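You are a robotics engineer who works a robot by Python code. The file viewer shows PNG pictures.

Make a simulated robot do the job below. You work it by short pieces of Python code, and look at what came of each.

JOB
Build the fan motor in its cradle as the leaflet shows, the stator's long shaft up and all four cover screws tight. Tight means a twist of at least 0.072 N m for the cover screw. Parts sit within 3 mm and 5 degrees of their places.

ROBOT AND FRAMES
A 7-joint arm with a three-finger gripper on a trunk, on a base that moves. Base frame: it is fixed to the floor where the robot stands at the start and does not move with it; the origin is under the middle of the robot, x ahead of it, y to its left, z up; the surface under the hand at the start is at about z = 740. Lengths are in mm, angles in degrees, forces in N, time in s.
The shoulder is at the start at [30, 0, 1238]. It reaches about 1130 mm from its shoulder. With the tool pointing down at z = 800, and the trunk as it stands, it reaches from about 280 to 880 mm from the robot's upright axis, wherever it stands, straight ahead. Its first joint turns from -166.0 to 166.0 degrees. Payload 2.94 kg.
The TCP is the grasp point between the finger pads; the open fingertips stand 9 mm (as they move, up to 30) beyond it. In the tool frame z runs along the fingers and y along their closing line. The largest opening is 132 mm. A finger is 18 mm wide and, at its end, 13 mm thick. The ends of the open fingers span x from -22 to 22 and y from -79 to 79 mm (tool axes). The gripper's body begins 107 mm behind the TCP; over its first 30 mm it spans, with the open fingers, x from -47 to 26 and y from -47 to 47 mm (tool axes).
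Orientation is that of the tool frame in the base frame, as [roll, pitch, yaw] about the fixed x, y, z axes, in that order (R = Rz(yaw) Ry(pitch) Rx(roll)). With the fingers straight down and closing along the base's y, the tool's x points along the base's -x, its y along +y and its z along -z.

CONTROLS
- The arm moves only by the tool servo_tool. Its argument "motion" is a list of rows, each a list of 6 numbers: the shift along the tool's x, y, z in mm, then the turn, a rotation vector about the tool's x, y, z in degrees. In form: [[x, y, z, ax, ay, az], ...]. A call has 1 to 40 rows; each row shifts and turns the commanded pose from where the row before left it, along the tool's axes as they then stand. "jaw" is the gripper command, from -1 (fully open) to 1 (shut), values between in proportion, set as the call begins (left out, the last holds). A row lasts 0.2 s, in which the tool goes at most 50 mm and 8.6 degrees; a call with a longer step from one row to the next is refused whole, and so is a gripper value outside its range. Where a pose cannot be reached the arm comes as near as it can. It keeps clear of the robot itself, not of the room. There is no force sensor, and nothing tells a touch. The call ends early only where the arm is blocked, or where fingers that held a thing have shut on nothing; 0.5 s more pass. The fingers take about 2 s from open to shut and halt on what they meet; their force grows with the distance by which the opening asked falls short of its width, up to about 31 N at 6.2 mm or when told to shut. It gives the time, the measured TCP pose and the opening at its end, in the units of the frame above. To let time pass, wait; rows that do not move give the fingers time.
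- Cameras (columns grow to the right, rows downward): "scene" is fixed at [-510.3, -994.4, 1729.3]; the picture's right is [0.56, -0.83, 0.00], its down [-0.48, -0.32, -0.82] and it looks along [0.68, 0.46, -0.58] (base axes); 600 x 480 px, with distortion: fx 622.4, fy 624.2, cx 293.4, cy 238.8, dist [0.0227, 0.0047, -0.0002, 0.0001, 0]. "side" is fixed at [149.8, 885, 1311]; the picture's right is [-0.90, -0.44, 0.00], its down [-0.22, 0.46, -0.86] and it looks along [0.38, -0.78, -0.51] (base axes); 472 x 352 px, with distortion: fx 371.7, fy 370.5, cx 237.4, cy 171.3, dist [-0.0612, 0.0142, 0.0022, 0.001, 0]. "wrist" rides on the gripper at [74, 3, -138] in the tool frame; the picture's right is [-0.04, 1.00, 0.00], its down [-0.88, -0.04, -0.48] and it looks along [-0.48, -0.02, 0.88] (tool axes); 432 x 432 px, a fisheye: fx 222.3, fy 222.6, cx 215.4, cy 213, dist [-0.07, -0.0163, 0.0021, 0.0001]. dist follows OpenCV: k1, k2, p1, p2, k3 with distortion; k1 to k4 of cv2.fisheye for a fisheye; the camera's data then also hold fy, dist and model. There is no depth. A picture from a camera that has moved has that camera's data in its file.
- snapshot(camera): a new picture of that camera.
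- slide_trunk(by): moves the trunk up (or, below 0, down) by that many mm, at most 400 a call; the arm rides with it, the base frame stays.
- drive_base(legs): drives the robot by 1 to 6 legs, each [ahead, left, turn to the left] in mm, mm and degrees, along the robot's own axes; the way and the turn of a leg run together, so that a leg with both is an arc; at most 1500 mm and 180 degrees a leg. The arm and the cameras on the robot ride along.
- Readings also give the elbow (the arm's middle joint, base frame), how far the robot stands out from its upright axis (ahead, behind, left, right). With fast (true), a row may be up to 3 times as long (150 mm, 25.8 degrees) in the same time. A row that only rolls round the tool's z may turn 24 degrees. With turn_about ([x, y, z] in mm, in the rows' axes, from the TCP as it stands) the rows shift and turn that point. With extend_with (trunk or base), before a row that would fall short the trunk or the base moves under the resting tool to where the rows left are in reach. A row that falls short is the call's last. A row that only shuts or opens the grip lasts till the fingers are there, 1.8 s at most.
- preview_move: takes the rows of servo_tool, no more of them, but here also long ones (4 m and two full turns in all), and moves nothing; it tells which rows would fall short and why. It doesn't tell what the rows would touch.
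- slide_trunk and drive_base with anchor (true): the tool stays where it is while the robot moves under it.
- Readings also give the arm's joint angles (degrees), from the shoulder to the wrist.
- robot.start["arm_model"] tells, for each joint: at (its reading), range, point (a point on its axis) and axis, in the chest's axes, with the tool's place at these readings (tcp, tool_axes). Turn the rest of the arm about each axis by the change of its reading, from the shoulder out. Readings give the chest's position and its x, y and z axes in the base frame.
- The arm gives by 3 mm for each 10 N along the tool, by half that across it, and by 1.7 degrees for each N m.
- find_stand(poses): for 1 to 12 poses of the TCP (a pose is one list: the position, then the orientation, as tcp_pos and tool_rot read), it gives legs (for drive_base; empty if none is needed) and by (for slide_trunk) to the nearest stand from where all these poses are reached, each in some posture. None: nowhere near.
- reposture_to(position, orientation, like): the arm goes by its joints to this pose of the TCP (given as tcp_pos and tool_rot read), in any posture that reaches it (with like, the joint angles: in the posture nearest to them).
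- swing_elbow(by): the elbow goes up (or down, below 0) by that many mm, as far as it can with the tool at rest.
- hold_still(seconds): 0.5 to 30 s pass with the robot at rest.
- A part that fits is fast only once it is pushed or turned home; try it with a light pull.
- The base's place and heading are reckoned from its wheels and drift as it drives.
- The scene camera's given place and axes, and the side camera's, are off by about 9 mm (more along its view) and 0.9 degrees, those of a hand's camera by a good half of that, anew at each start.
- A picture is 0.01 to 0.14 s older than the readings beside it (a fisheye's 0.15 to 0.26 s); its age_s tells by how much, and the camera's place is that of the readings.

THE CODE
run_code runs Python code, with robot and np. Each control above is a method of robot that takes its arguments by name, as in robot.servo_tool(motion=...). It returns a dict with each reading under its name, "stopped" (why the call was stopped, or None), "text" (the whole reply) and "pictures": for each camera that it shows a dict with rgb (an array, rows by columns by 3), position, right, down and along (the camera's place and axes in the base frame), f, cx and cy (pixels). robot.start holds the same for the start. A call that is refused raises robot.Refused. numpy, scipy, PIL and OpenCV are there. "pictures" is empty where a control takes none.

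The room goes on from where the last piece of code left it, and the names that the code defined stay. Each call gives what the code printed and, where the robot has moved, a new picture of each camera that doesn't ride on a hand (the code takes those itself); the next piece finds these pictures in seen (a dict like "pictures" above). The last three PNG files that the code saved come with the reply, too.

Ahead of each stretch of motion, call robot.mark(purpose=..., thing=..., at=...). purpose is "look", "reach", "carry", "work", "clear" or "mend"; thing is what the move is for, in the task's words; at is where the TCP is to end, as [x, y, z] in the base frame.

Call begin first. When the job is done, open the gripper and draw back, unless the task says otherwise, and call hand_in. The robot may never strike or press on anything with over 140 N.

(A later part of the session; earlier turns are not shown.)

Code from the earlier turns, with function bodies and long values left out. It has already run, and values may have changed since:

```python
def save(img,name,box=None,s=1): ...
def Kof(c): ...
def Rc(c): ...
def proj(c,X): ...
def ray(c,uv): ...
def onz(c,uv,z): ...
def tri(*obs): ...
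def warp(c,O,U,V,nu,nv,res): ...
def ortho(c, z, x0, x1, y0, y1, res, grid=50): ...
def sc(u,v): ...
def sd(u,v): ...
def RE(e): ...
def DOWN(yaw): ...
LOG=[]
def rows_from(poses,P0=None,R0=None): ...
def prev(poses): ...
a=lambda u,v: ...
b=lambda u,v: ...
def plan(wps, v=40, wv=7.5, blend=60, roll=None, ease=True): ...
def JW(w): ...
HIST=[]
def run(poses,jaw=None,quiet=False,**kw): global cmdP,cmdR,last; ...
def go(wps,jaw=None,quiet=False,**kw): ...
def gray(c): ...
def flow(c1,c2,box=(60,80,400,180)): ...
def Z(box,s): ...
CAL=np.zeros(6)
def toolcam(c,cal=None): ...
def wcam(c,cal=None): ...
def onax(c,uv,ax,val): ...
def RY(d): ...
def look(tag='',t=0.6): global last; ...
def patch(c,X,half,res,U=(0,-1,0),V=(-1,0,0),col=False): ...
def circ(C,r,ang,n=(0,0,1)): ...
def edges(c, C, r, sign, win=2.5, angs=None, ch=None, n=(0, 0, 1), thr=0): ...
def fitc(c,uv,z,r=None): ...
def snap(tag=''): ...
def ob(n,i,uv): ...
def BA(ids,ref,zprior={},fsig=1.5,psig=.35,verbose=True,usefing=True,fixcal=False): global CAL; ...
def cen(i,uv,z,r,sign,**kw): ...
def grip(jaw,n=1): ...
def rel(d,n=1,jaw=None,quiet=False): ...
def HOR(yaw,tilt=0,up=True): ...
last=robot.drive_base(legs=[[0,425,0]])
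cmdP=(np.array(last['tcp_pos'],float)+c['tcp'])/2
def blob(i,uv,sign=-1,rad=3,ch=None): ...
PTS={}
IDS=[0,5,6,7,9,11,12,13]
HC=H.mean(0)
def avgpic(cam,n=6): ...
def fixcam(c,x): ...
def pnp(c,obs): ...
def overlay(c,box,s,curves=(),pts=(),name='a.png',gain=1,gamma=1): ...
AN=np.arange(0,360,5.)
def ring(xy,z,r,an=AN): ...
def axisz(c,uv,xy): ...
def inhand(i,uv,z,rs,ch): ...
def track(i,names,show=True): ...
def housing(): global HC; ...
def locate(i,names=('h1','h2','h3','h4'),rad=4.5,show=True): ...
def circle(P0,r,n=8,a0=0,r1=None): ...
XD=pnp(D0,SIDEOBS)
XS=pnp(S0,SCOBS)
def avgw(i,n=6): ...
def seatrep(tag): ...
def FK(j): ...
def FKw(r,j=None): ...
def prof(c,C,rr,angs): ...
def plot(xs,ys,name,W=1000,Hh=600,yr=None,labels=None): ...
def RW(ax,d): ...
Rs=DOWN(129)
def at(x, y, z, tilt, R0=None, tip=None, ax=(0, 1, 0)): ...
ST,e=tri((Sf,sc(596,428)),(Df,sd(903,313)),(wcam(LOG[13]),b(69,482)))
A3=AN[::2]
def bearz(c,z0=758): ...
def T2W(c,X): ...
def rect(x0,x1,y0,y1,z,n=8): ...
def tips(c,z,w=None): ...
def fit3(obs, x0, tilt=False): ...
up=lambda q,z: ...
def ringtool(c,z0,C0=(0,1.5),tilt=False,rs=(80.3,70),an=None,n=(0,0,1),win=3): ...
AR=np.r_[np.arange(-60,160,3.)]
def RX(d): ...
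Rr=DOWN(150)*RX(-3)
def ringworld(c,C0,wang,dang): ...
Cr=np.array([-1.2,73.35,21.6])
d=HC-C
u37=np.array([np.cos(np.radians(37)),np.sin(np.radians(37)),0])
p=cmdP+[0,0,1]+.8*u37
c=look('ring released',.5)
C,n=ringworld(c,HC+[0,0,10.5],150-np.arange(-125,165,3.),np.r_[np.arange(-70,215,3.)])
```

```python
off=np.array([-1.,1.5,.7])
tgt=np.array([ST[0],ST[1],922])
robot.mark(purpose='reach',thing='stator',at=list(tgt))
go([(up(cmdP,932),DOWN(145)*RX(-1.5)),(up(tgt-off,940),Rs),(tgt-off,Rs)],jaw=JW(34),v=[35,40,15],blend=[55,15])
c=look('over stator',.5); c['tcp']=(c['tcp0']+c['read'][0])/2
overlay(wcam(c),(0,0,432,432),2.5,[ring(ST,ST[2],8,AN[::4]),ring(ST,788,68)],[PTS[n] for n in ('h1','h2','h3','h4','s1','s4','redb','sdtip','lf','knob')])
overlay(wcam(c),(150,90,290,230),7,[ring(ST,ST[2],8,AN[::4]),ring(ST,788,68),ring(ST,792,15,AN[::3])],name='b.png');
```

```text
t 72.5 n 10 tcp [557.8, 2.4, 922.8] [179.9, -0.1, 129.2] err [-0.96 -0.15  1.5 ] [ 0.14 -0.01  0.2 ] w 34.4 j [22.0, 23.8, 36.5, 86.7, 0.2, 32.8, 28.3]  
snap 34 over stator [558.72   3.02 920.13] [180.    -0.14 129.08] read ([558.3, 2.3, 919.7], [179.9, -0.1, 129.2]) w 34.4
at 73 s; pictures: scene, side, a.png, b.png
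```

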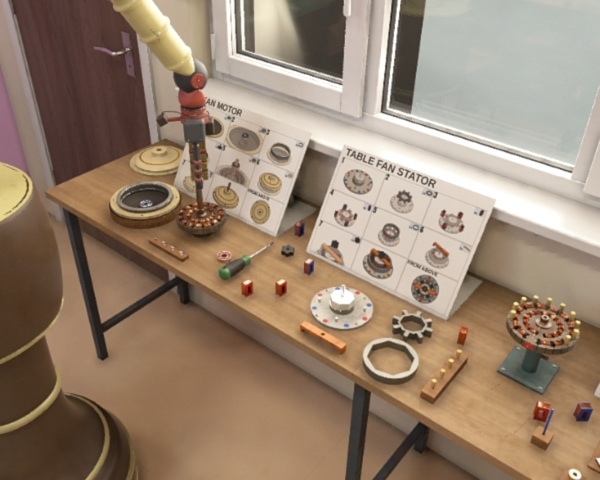

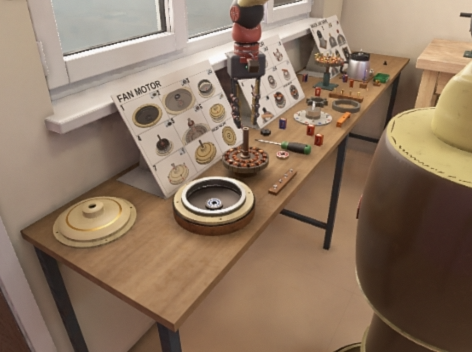

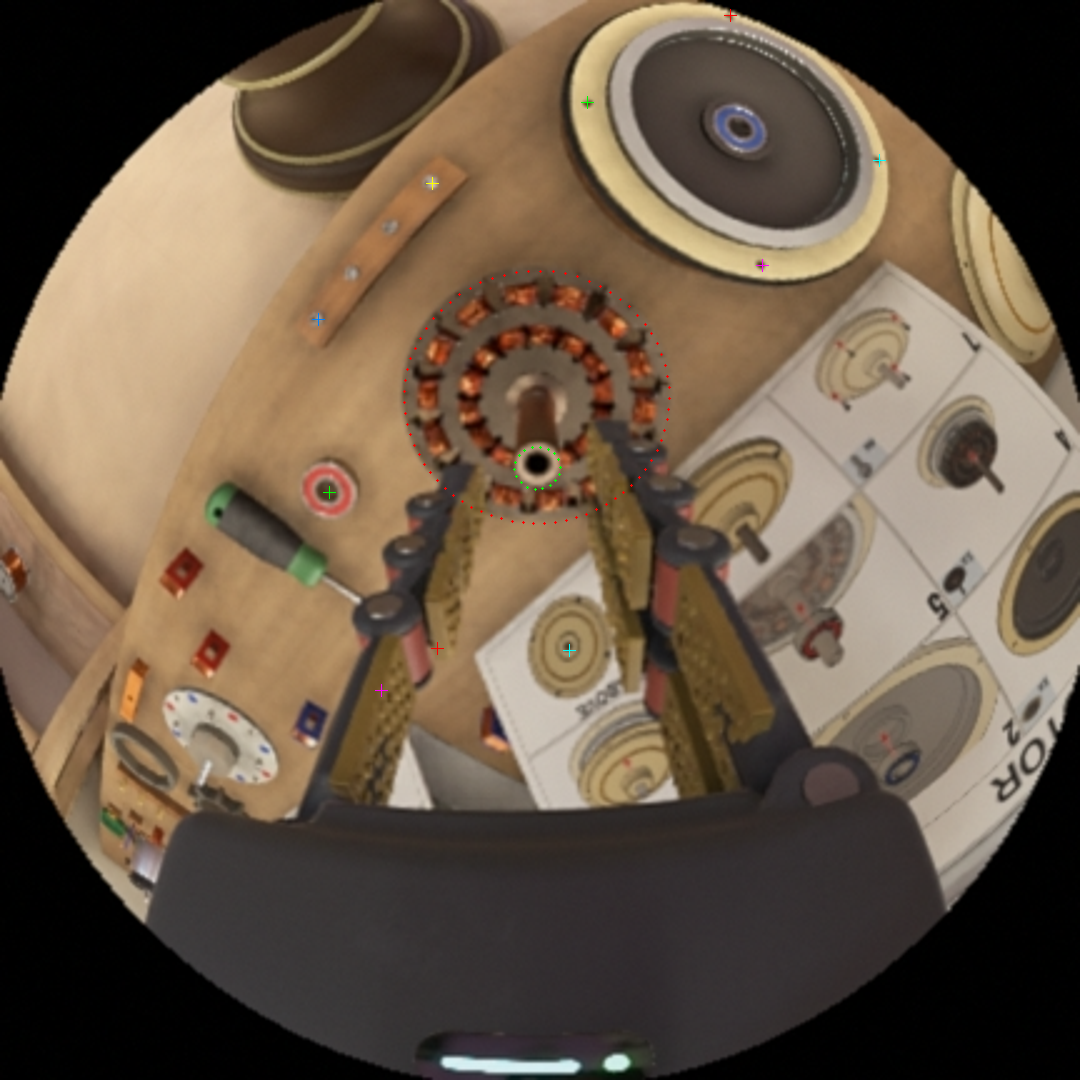

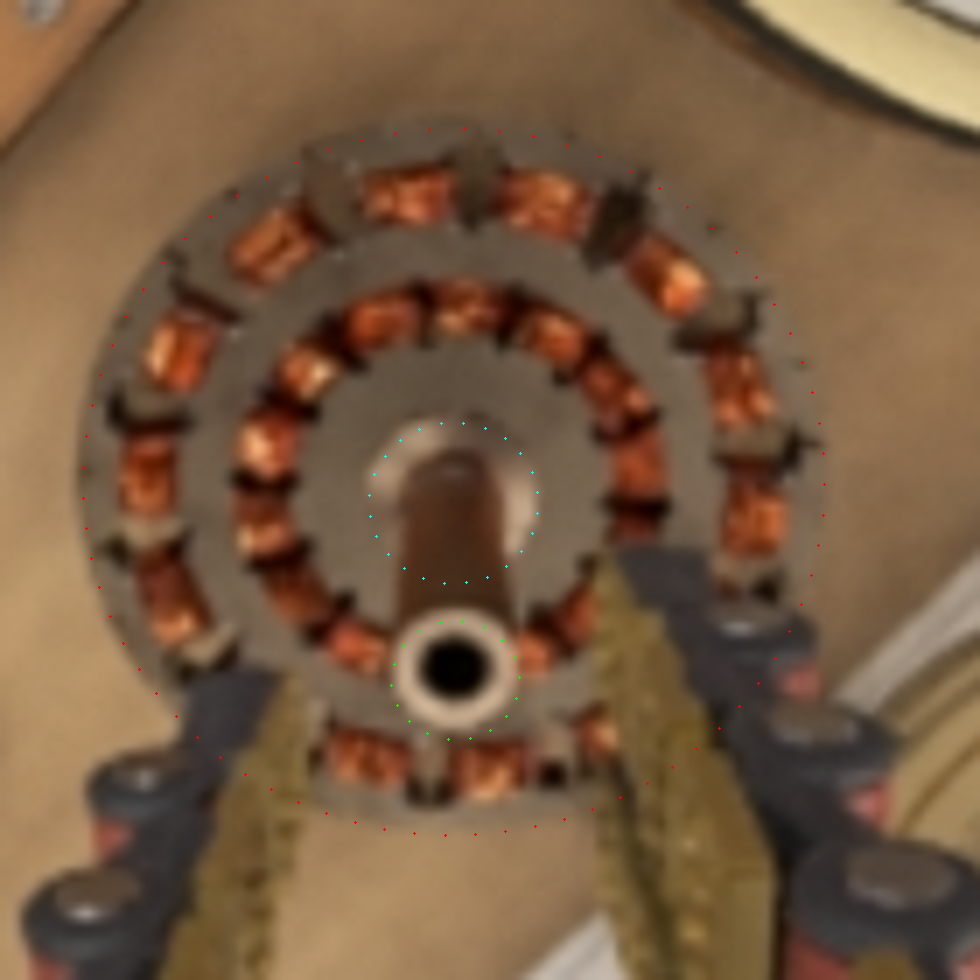

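```python
f34=Z((150,90),7)
for n,q in [('h1',b(587,102)),('h4',b(763,265))]: ob(n,34,blob(34,q,rad=3.5))
for n,q in [('s1',b(432,182)),('s2',b(390,227)),('s3',b(352,273)),('s4',b(318,319)),('redb',b(328,490)),('lf',b(569,648))]: ob(n,34,q)
ob('shaft',34,f34(455,667)); ob('shaft',13,Z((15,110),9)(113,748))
IDS+= [34]; BA(IDS,2,verbose=False); print(CAL); housing(); print(PTS['shaft'],PTS['redb'],LOG[34]['tcp'],LOG[34]['tcp']-LOG[34]['cmdP'])
c=LOG[34]; d=PTS['shaft']-c['tcp']; d[2]=860-c['tcp'][2]; print(d)
p=cmdP+d
robot.mark(purpose='reach',thing='stator',at=list(c['tcp']+d))
run([(p+[0,0,z],Rs) for z in (50,30,10,0)])
c=look('at stator',.5)
def shaft(c,z,r=8):
    T=toolcam(c); C=np.array([0,0,z],float); o=[]
    for rr,sg in ((r,-1),(4.5,1)):
        for k in range(3):
            p,e=fitc(T,edges(T,C,rr,sg,win=2.2,ch=(0,.5,.5)),z); C=np.array([p[0],p[1],z])
        o.append(p)
    return np.array(o).ravel()
print(shaft(c,860-PTS['shaft'][2]))
overlay(toolcam(c),(130,90,310,270),5.5,[ring([0,0],860-PTS['shaft'][2],8,AN[::4]),ring([0,0],72,68)]);
```

```text
[-0.73 -0.13 -1.66 -0.5   0.02  0.08]
HC [549.06 212.31 774.91] [775.11 774.8  774.39 775.36] [91.24 91.27 91.62 91.09] [-141.08  128.92   38.81  -51.31]
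[556.68   5.96 879.79] [ 487.5  -128.22  747.73] [558.71   2.73 920.4 ] [-0.06  0.18 -0.9 ]
[ -2.03   3.23 -60.4 ]
t 74.3 n 4 tcp [554.9, 5.6, 860.8] [179.9, -0.2, 129.2] err [-1.83 -0.18 -0.1 ] [0.22 0.05 0.2 ] w 34.4 j [21.8, 29.2, 38.8, 84.3, 0.2, 27.6, 28.5]  
snap 35 at stator [555.32   6.12 860.44] [180.    -0.05 129.04] read ([555.2, 5.5, 860.9], [179.9, -0.1, 129.2]) w 34.4
[-0.67  0.6   7.84 -0.74  0.53  4.6 ]
at 75 s; pictures: scene, side, a.png
```

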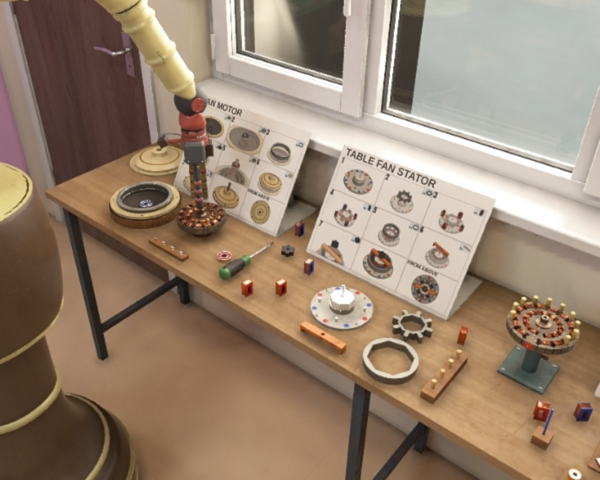

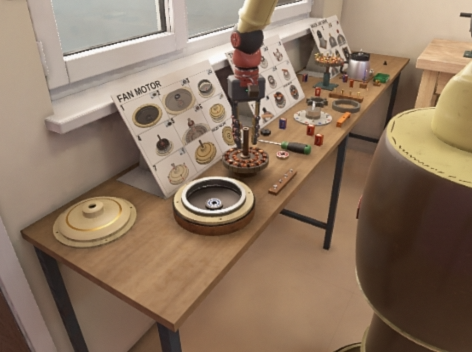

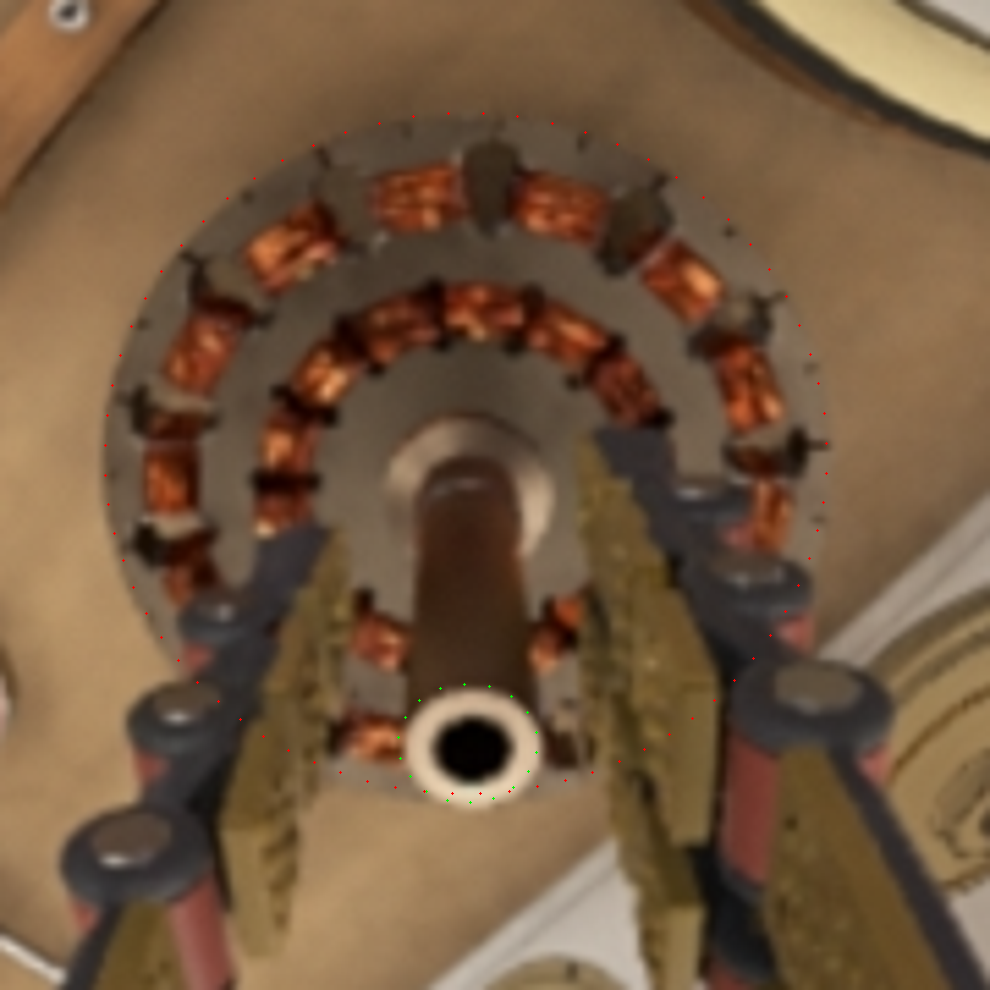

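```python
grip(1)
robot.mark(purpose='carry',thing='stator',at=list(cmdP+[0,0,65]))
run([(cmdP+[0,0,z],Rs) for z in (3,9,18,30,44,57,65)])
c=look('stator lifted',.5); avgw(c['id'],3); c['tcp']=(c['tcp0']+c['read'][0])/2; print(c['tcp']-cmdP)
print(shaft(c,-19.2))
overlay(toolcam(c),(130,90,310,270),5.5,[ring([0,0],-19.2,8,AN[::4]),ring([0,0],72,68)]);
Dv=fixcam(avgpic('side',3),XD); Sv=fixcam(avgpic('scene',3),XS)
cv=[T2W(c,ring([0,0],72,68,A3)),T2W(c,ring([0,0],89,68,A3)),T2W(c,ring([0,0],108,7.5,AN[::6]))]
save(np.hstack([overlay(Dv,(212,110,282,190),10,cv,gamma=.6,name=None),overlay(Sv,(165,165,235,245),10,cv,gamma=.6,name=None)]),'b.png')
```

```text
t 75.9 n 1 tcp [556.3, 5.6, 860.3] [179.9, -0.2, 129.2] err [-0.43 -0.18 -0.6 ] [0.22 0.05 0.2 ] w 15.9 j [21.7, 29.2, 38.7, 84.2, 0.3, 27.8, 28.5]  
t 77.8 n 7 tcp [555.5, 8.5, 927.2] [179.9, -0.2, 129.2] err [-1.23  2.72  1.3 ] [0.22 0.05 0.2 ] w 15.7 j [21.6, 22.7, 36.6, 87.6, 0.3, 33.0, 28.6]  
snap 36 stator lifted [557.16   8.1  925.29] [180.    -0.24 129.18] read ([556.3, 7.8, 925.4], [179.9, -0.2, 129.2]) w 15.7
[-0.    2.17 -0.56]
[0.86 0.72 7.82 0.78 0.84 4.59]
at 78 s; pictures: scene, side, a.png, b.png
```

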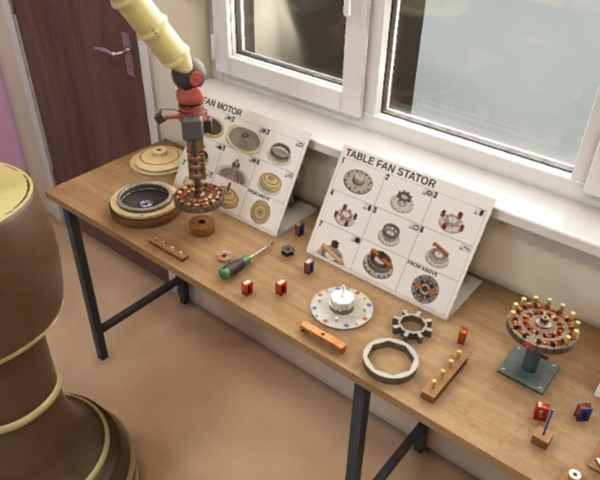

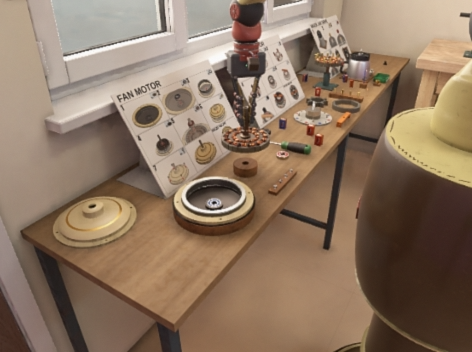

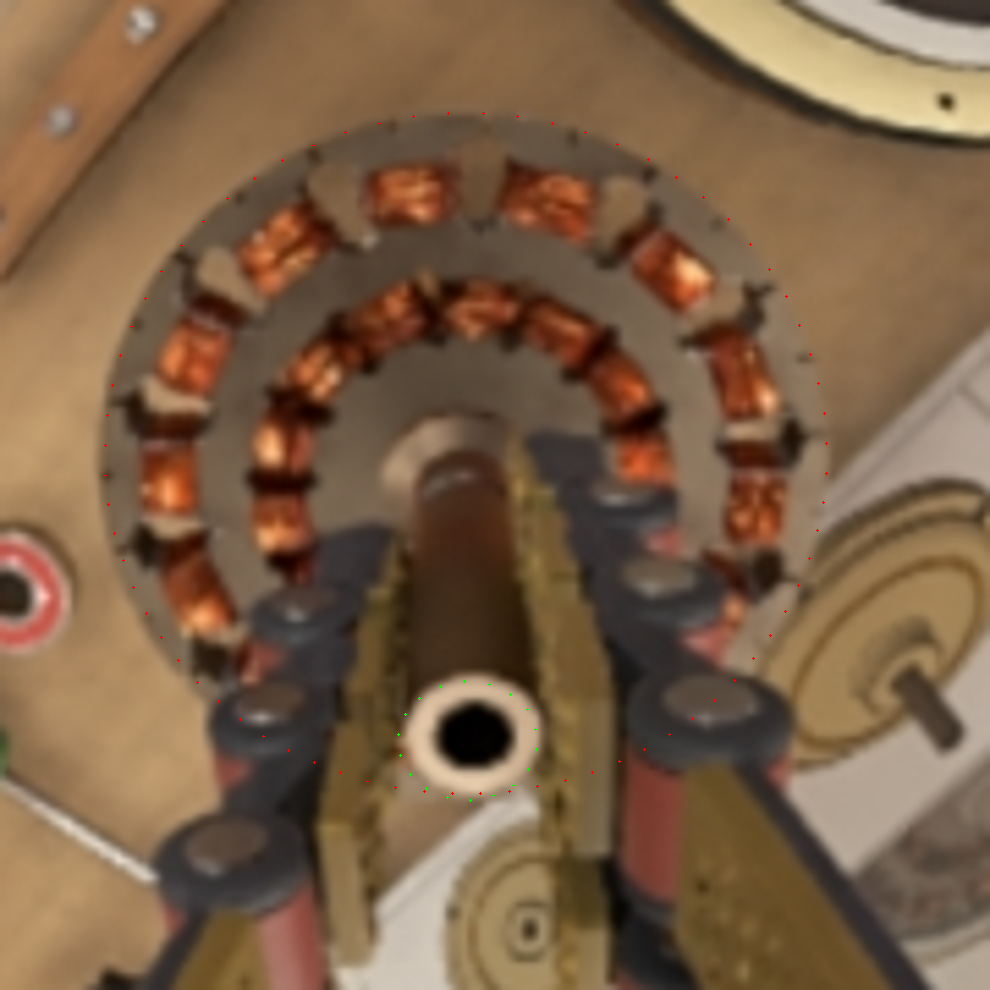

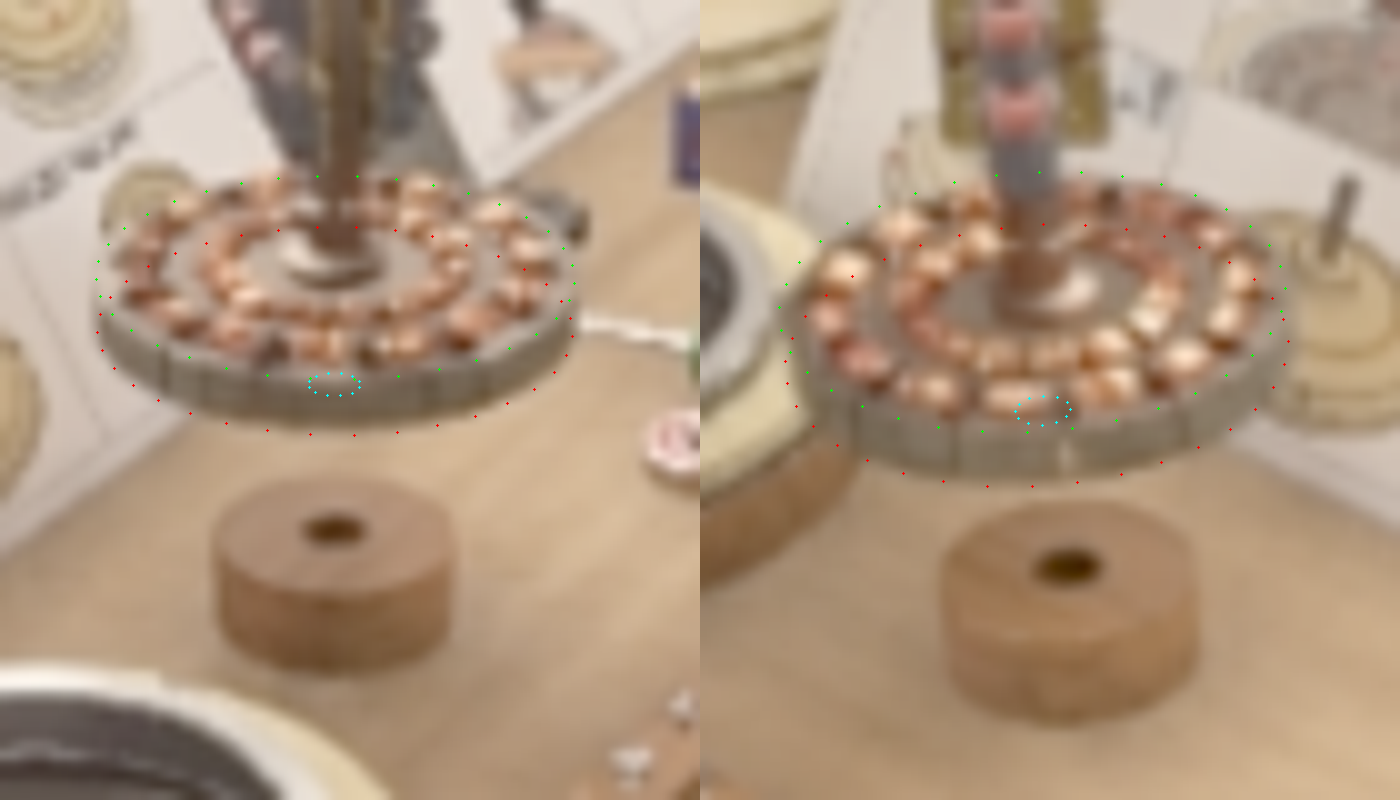

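```python
BL,e=tri((Dv,Z((212,110),10)(334,529)),(Sv,Z((165,165),10)(367,567))); print('block',BL,e)
def core(c,z=71,an=np.r_[np.arange(-125,100,3.)],ch=(1,0,-1),win=2.5):
    T=toolcam(c); C=np.array([0,0,z],float)
    for k in range(3):
        p,e=fitc(T,edges(T,C,68.3,1,win=win,ch=ch,angs=an,thr=3),z); C=np.array([p[0],p[1],z])
    return p,e
print(core(c),core(c,ch=None),core(LOG[35]))
off=np.array([-.5,1.2,-.3])
tgt=np.array([HC[0],HC[1],878.])
robot.mark(purpose='carry',thing='stator',at=list(tgt))
go([(up(tgt-off,927),Rs),(tgt-off,Rs)],v=[35,14],blend=22)
c=look('stator over ring',.8); avgw(c['id'],3); locate(c['id'],('h1','h2','h3'),rad=4)
print(shaft(c,-19.2)); print('axis in tool',c['rot'].inv().apply([HC[0],HC[1],807]-c['tcp']))
overlay(wcam(c),(110,60,320,270),5,[T2W(c,ring([0,0],71,68.3)),ring(HC,785.2,70),ring(HC,785.2,80)]);
```

```text
block [557.33   4.92 766.77] [array([0.1, 0.1]), array([ 0.1, -0.1])]
(array([-0.5 , -0.56, 68.47]), np.float64(0.1763937353938303)) (array([-0.89, -0.53, 68.68]), np.float64(0.13229671095966467)) (array([-1.12,  0.26, 68.66]), np.float64(0.27481122553639636))
t 81.5 n 11 tcp [549.4, 212.7, 877.6] [180.0, -0.1, 129.2] err [-0.16  1.59 -0.7 ] [0.08 0.06 0.2 ] w 15.7 j [0.4, 22.0, 41.3, 91.9, 0.2, 24.5, 49.8]  
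snap 37 stator over ring [548.93 211.75 878.18] [-179.96   -0.17  129.11] read ([549.2, 212.8, 877.6], [180.0, -0.1, 129.2]) w 15.7
loc 37 [549.74 212.17 878.64] corr [ 0.67 -0.11  0.75  0.   -0.02  0.01] -cmd [0.17 1.06 0.34] res [ 0.03  0.05 -0.04 -0.07  0.04  0.06]
[0.53 0.73 7.71 0.31 0.76 4.53]
axis in tool [ 0.33 -0.41 71.64]
at 82 s; pictures: scene, side, a.png
```

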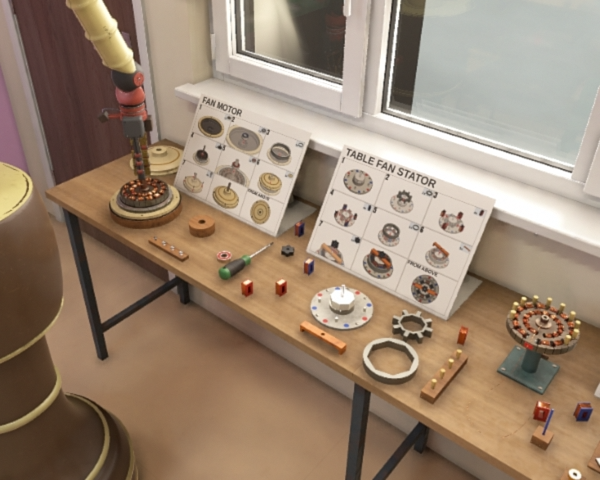

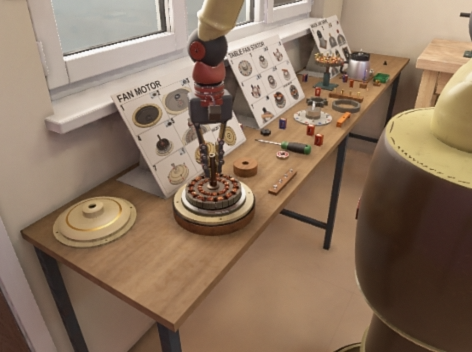

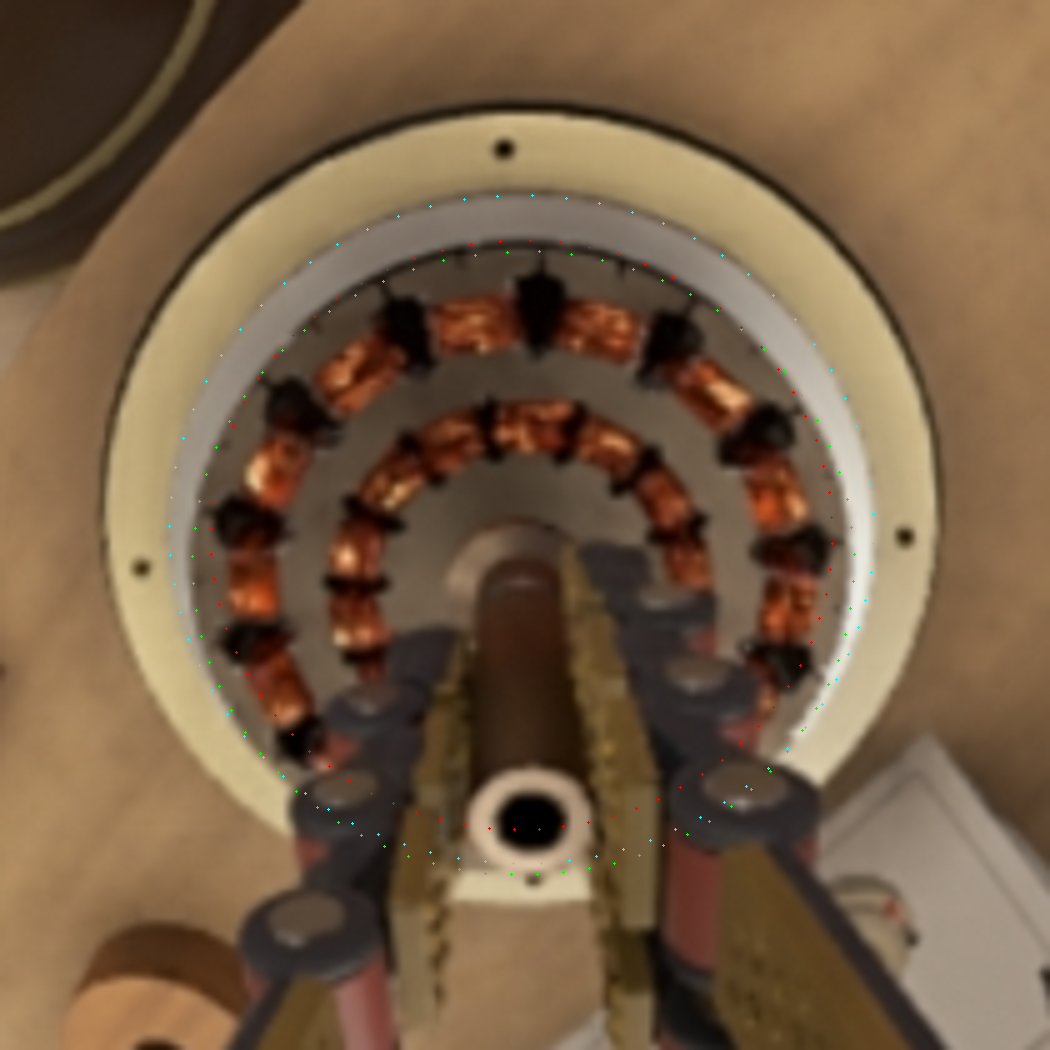

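```python
print(core(c,ch=None,an=np.r_[np.arange(-115,-60,2.),np.arange(60,112,2.)],win=2))
ex,ey=Rs.apply([1,0,0]),Rs.apply([0,1,0])
p=cmdP+.8*ex+.2*ey
robot.mark(purpose='carry',thing='stator',at=[HC[0],HC[1],851])
run([(p+[0,0,-z],Rs) for z in (2,5,9,13,16,19,22,25,28)])
c=look('stator in',.5); avgw(c['id'],3); locate(c['id'],('h1','h2','h3'),rad=4)
print(shaft(c,-19.2)); print('axis in tool',c['rot'].inv().apply([HC[0],HC[1],757]-c['tcp'])); print(last['chest position'],last['chest axes'][0])
overlay(wcam(c),(110,60,320,270),5,[T2W(c,ring([0,0],71,68.3)),ring(HC,785.2,70),ring(HC,785.2,80)]);
```

```text
(array([ 0.38, -0.77, 68.25]), np.float64(0.21749415545244943))
t 84.2 n 9 tcp [548.6, 213.0, 856.2] [179.9, -0.1, 129.2] err [-0.61  1.14  5.9 ] [ 0.14 -0.01  0.2 ] w 15.7 j [0.4, 24.5, 42.2, 90.5, 0.3, 22.7, 49.7]  
snap 38 stator in [547.61 213.14 856.62] [179.79  -0.05 129.15] read ([548.4, 212.8, 856.2], [179.8, -0.1, 129.2]) w 15.7
loc 38 [548.46 212.45 856.76] corr [ 0.45 -0.52  0.34  0.   -0.02 -0.03] -cmd [-0.76  0.58  6.46] res [ 0.04 -0.02 -0.02 -0.06 -0.02  0.11]
[0.3  0.68 7.85 0.28 0.71 4.52]
axis in tool [-0.56 -0.01 99.76]
[7.2, 220.3, 1237.8] [1.0, -0.0066, -0.0048]
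at 85 s; pictures: scene, side, a.png
```

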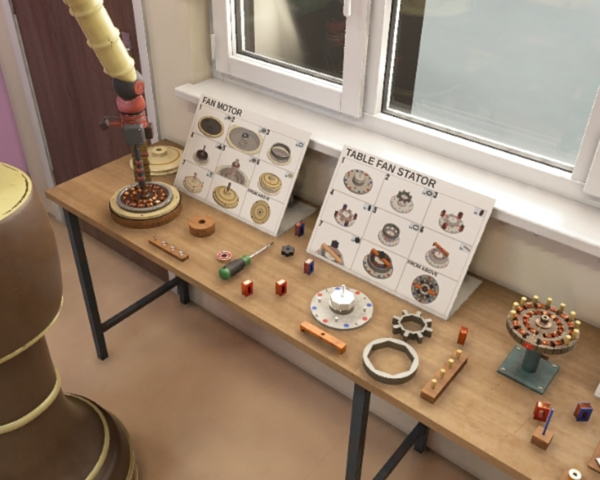

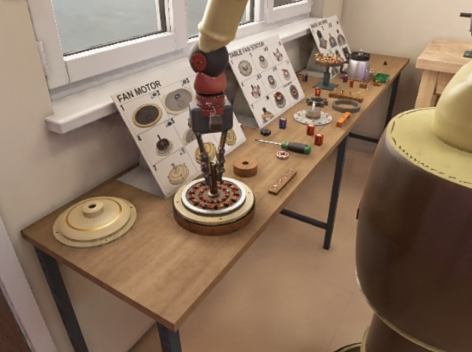

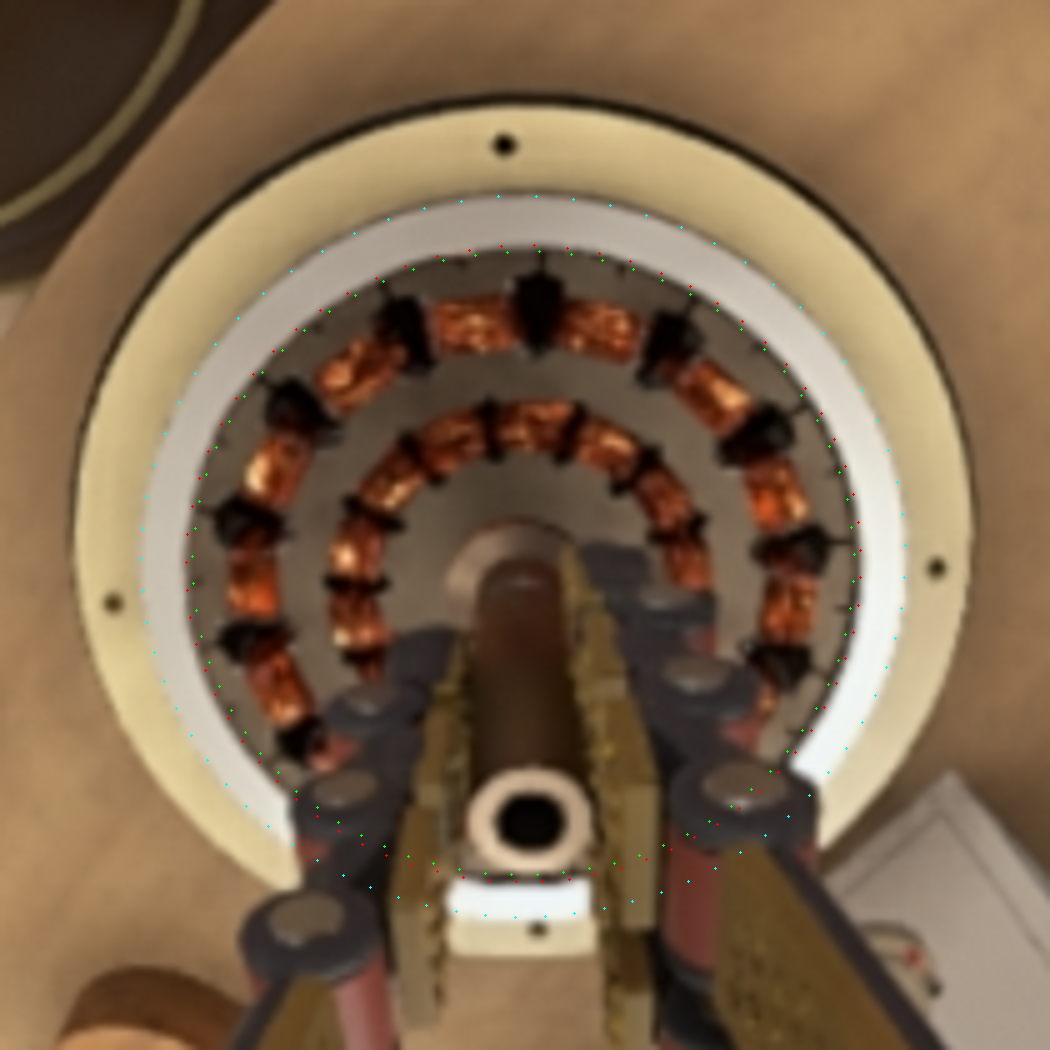

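```python
S_=PTS['shaft']; w13=wcam(LOG[13])
cv=[ring(S_,788.7,68.4),ring(S_,772.4,68.4),ring(S_,793,15,AN[::3]),ring(S_,793,9,AN[::4]),ring(S_,800,9,AN[::4])]
a1=overlay(w13,(40,135,110,200),14,cv,gamma=.7,name='a.png')
c35=LOG[35]; c35['tcp']=np.r_[(S_-c35['rot'].apply([-.7,.55,0]))[:2],860.65]
overlay(wcam(c35),(190,155,240,200),18,cv,gamma=.7,name='b.png')
overlay(wcam(LOG[29]),(80,220,200,330),9,cv,gamma=.7,name='c.png');
```

```text
at 85 s; pictures: a.png, b.png, c.png
```

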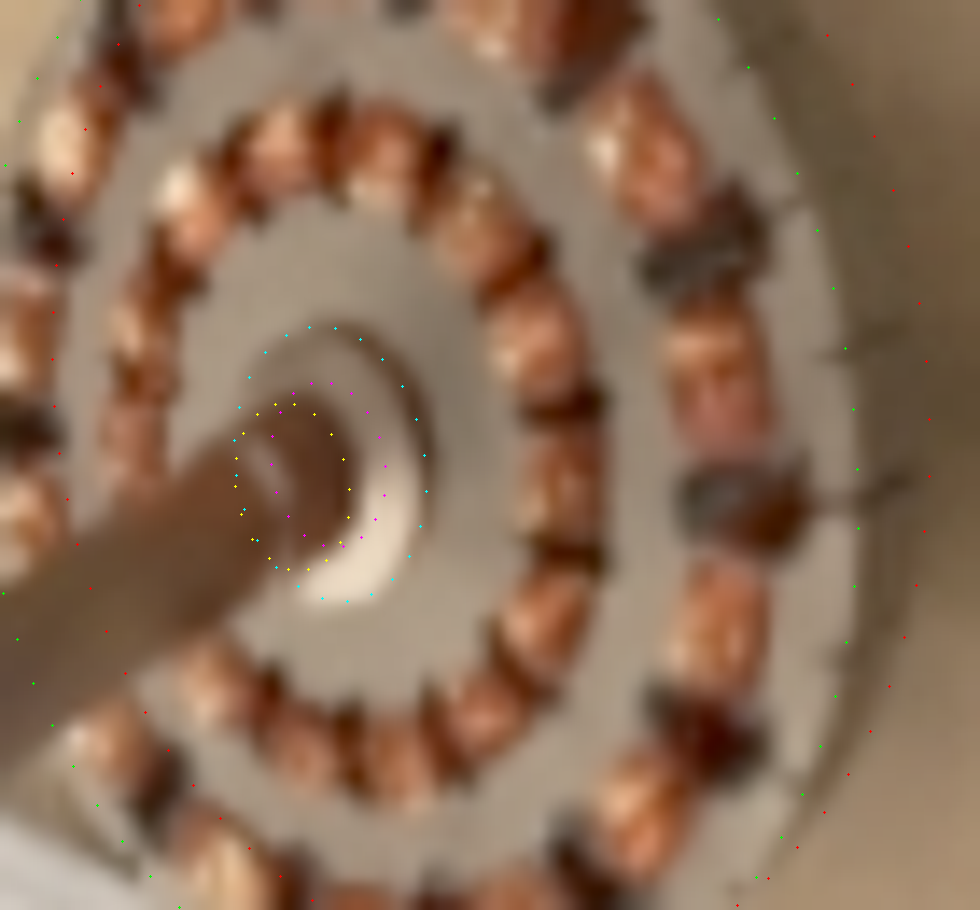

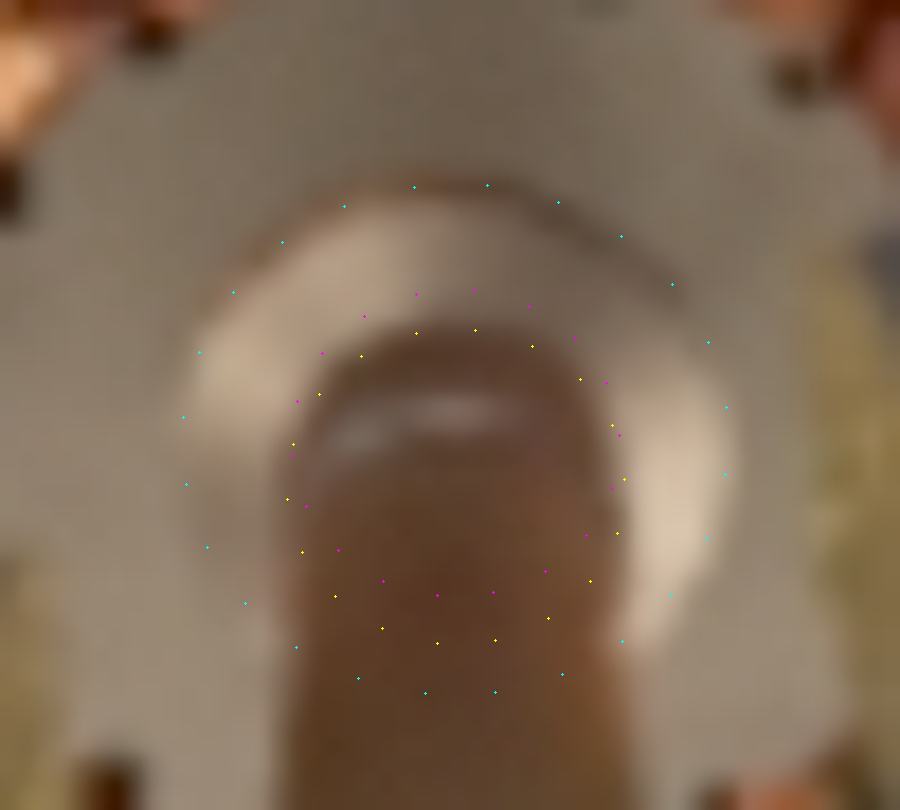

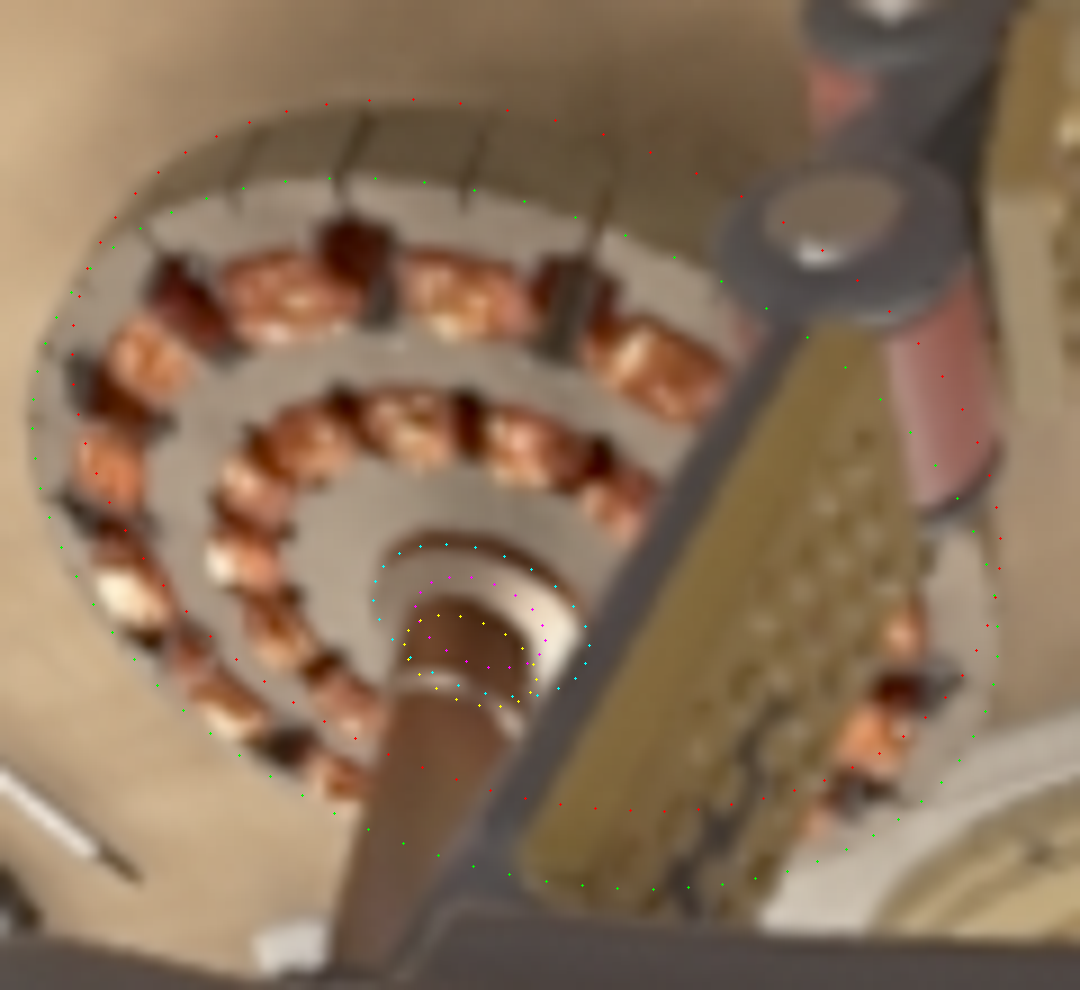

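```python
c=LOG[38]; print(HIST[-2][2]['chest position'],HIST[-2][2]['chest axes'][0])
p=cmdP+[.4,0,0]
robot.mark(purpose='work',thing='stator',at=[HC[0],HC[1],851])
run([(p+1.6*np.array([np.cos(a),np.sin(a),0])+[0,0,-k*.8],Rs) for k,a in enumerate(np.radians(np.arange(0,360,60)))]+[(p+[0,0,-6.5],Rs),(p+[0,0,-9],Rs)])
c=look('stator press',.5); avgw(c['id'],3); locate(c['id'],('h1','h2','h3','h4'),rad=4)
print(shaft(c,-19.2)); print('axis in tool',c['rot'].inv().apply([HC[0],HC[1],757]-c['tcp'])); print(last['chest position'],last['chest axes'][0])
overlay(wcam(c),(110,60,320,270),5,[T2W(c,ring([0,0],71,68.3)),ring(HC,785.2,70),ring(HC,785.2,80)]);
```

```text
[8.6, 219.2, 1236.4] [1.0, -0.0066, -0.0064]
t 86.7 n 8 tcp [550.4, 213.5, 856.4] [-179.7, -0.1, 129.2] err [ 0.79  1.64 15.1 ] [-0.11  0.3   0.2 ] w 15.7 j [0.2, 25.3, 41.8, 89.7, -0.2, 23.4, 50.5]  
snap 39 stator press [549.98 213.82 855.69] [-179.81   -0.09  129.04] read ([550.6, 213.6, 856.4], [-179.5, 0.0, 129.0]) w 15.7
loc 39 [549.66 212.81 856.3 ] corr [-0.64 -0.9   0.26  0.01  0.04  0.03] -cmd [ 0.04  0.95 15.  ] res [ 0.09  0.26 -0.04 -0.15  0.07  0.07 -0.15 -0.19]
[ 0.1   0.77  7.84 -0.    0.86  4.59]
axis in tool [-0.23 -0.41 99.31]
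[3.1, 219.4, 1236.7] [1.0, -0.0066, -0.0018]
at 87 s; pictures: scene, side, a.png
```

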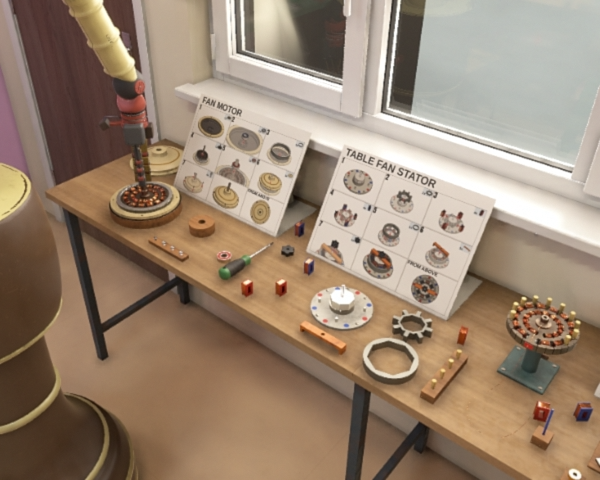

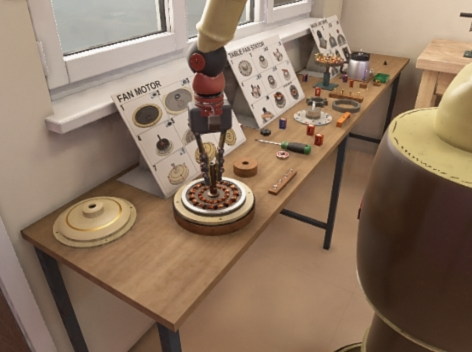

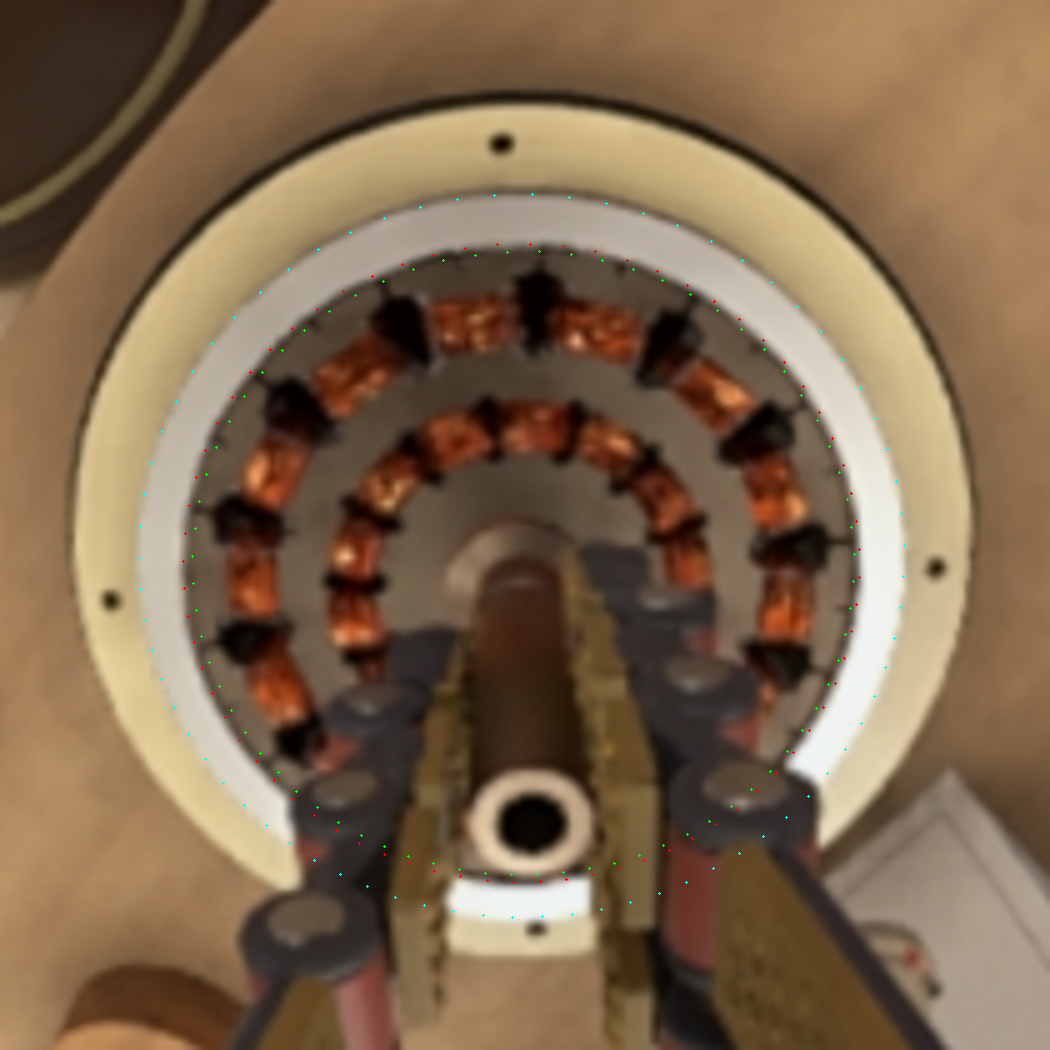

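```python
w34=wcam(LOG[34]); w12=wcam(LOG[12])
print('hole',tri((w34,b(218,511)),(w12,b(373,401))),'neck',tri((w34,b(324,577)),(w12,b(386,527))),PTS['sdtip'])
RB=PTS['redb']
robot.mark(purpose='clear',thing='stator',at=[HC[0],HC[1],857])
p=np.array([549.2,211.6,855.5]); run([(up(p,848),Rs),(p,Rs)]); grip(JW(54))
c=snap('stator released'); locate(c['id'],('h2','h4'),rad=4); print(shaft(c,-19.2))
Rq=DOWN(85); off=np.array([-1.,0,0])
tgt=np.array([RB[0],RB[1],795.])
robot.mark(purpose='reach',thing='red bearing',at=list(tgt))
go([(up(p,945),DOWN(127)),(up(tgt-off,860),DOWN(87)),(tgt-off,Rq)],v=[35,45,25],blend=[35,45])
c=look('over red',.6); avgw(c['id'],3); c['tcp']=(c['tcp0']+c['read'][0])/2
overlay(wcam(c),(0,0,432,432),2.5,[ring(RB,RB[2],20,AN[::3])],[PTS[n] for n in ('h1','h4','s1','s4','sdtip','lf','knob')]);
```

```text
hole (array([ 425.56, -178.74,  768.96]), [array([0. , 0.4]), array([ 0.3, -0.4])]) neck (array([ 515.23, -188.49,  753.23]), [array([0.1, 0.8]), array([ 0.5, -0.7])]) [ 612.91 -196.61  744.91]
t 88.1 n 2 tcp [549.3, 212.8, 857.2] [180.0, -0.1, 129.2] err [0.1 1.2 1.7] [0.08 0.06 0.2 ] w 15.7 j [0.3, 24.1, 42.3, 90.9, 0.2, 22.5, 49.9]  
t 89.2 n 1 tcp [549.9, 213.5, 855.4] [-179.9, -0.1, 129.2] err [ 0.7  1.9 -0.1] [0.01 0.14 0.2 ] w 54.5 j [0.4, 24.5, 42.2, 90.5, 0.1, 22.7, 50.0]  
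snap 40 stator released [549.74 212.25 854.47] [-179.96   -0.1   129.03] read ([549.9, 213.5, 855.4], [-179.9, -0.1, 129.2]) w 54.5
loc 40 [548.91 212.76 855.89] corr [-0.91 -0.12  0.95 -0.01  0.01  0.04] -cmd [-0.29  1.16  0.39] res [-0.08 -0.07  0.05  0.08]
[ 0.8  -0.47  7.92  0.89 -0.53  4.58]
t 93.4 n 15 tcp [487.7, -128.3, 794.5] [179.9, -0.1, 85.1] err [-0.8  -0.08 -0.5 ] [ 0.09 -0.11  0.1 ] w 54.5 j [36.9, 37.0, 40.1, 78.8, 0.5, 23.8, 57.2]  
snap 41 over red [ 486.56 -128.26  792.97] [179.83  -0.1   84.98] read ([487.6, -127.8, 794.6], [179.9, -0.1, 85.1]) w 54.5
at 94 s; pictures: scene, side, a.png
```

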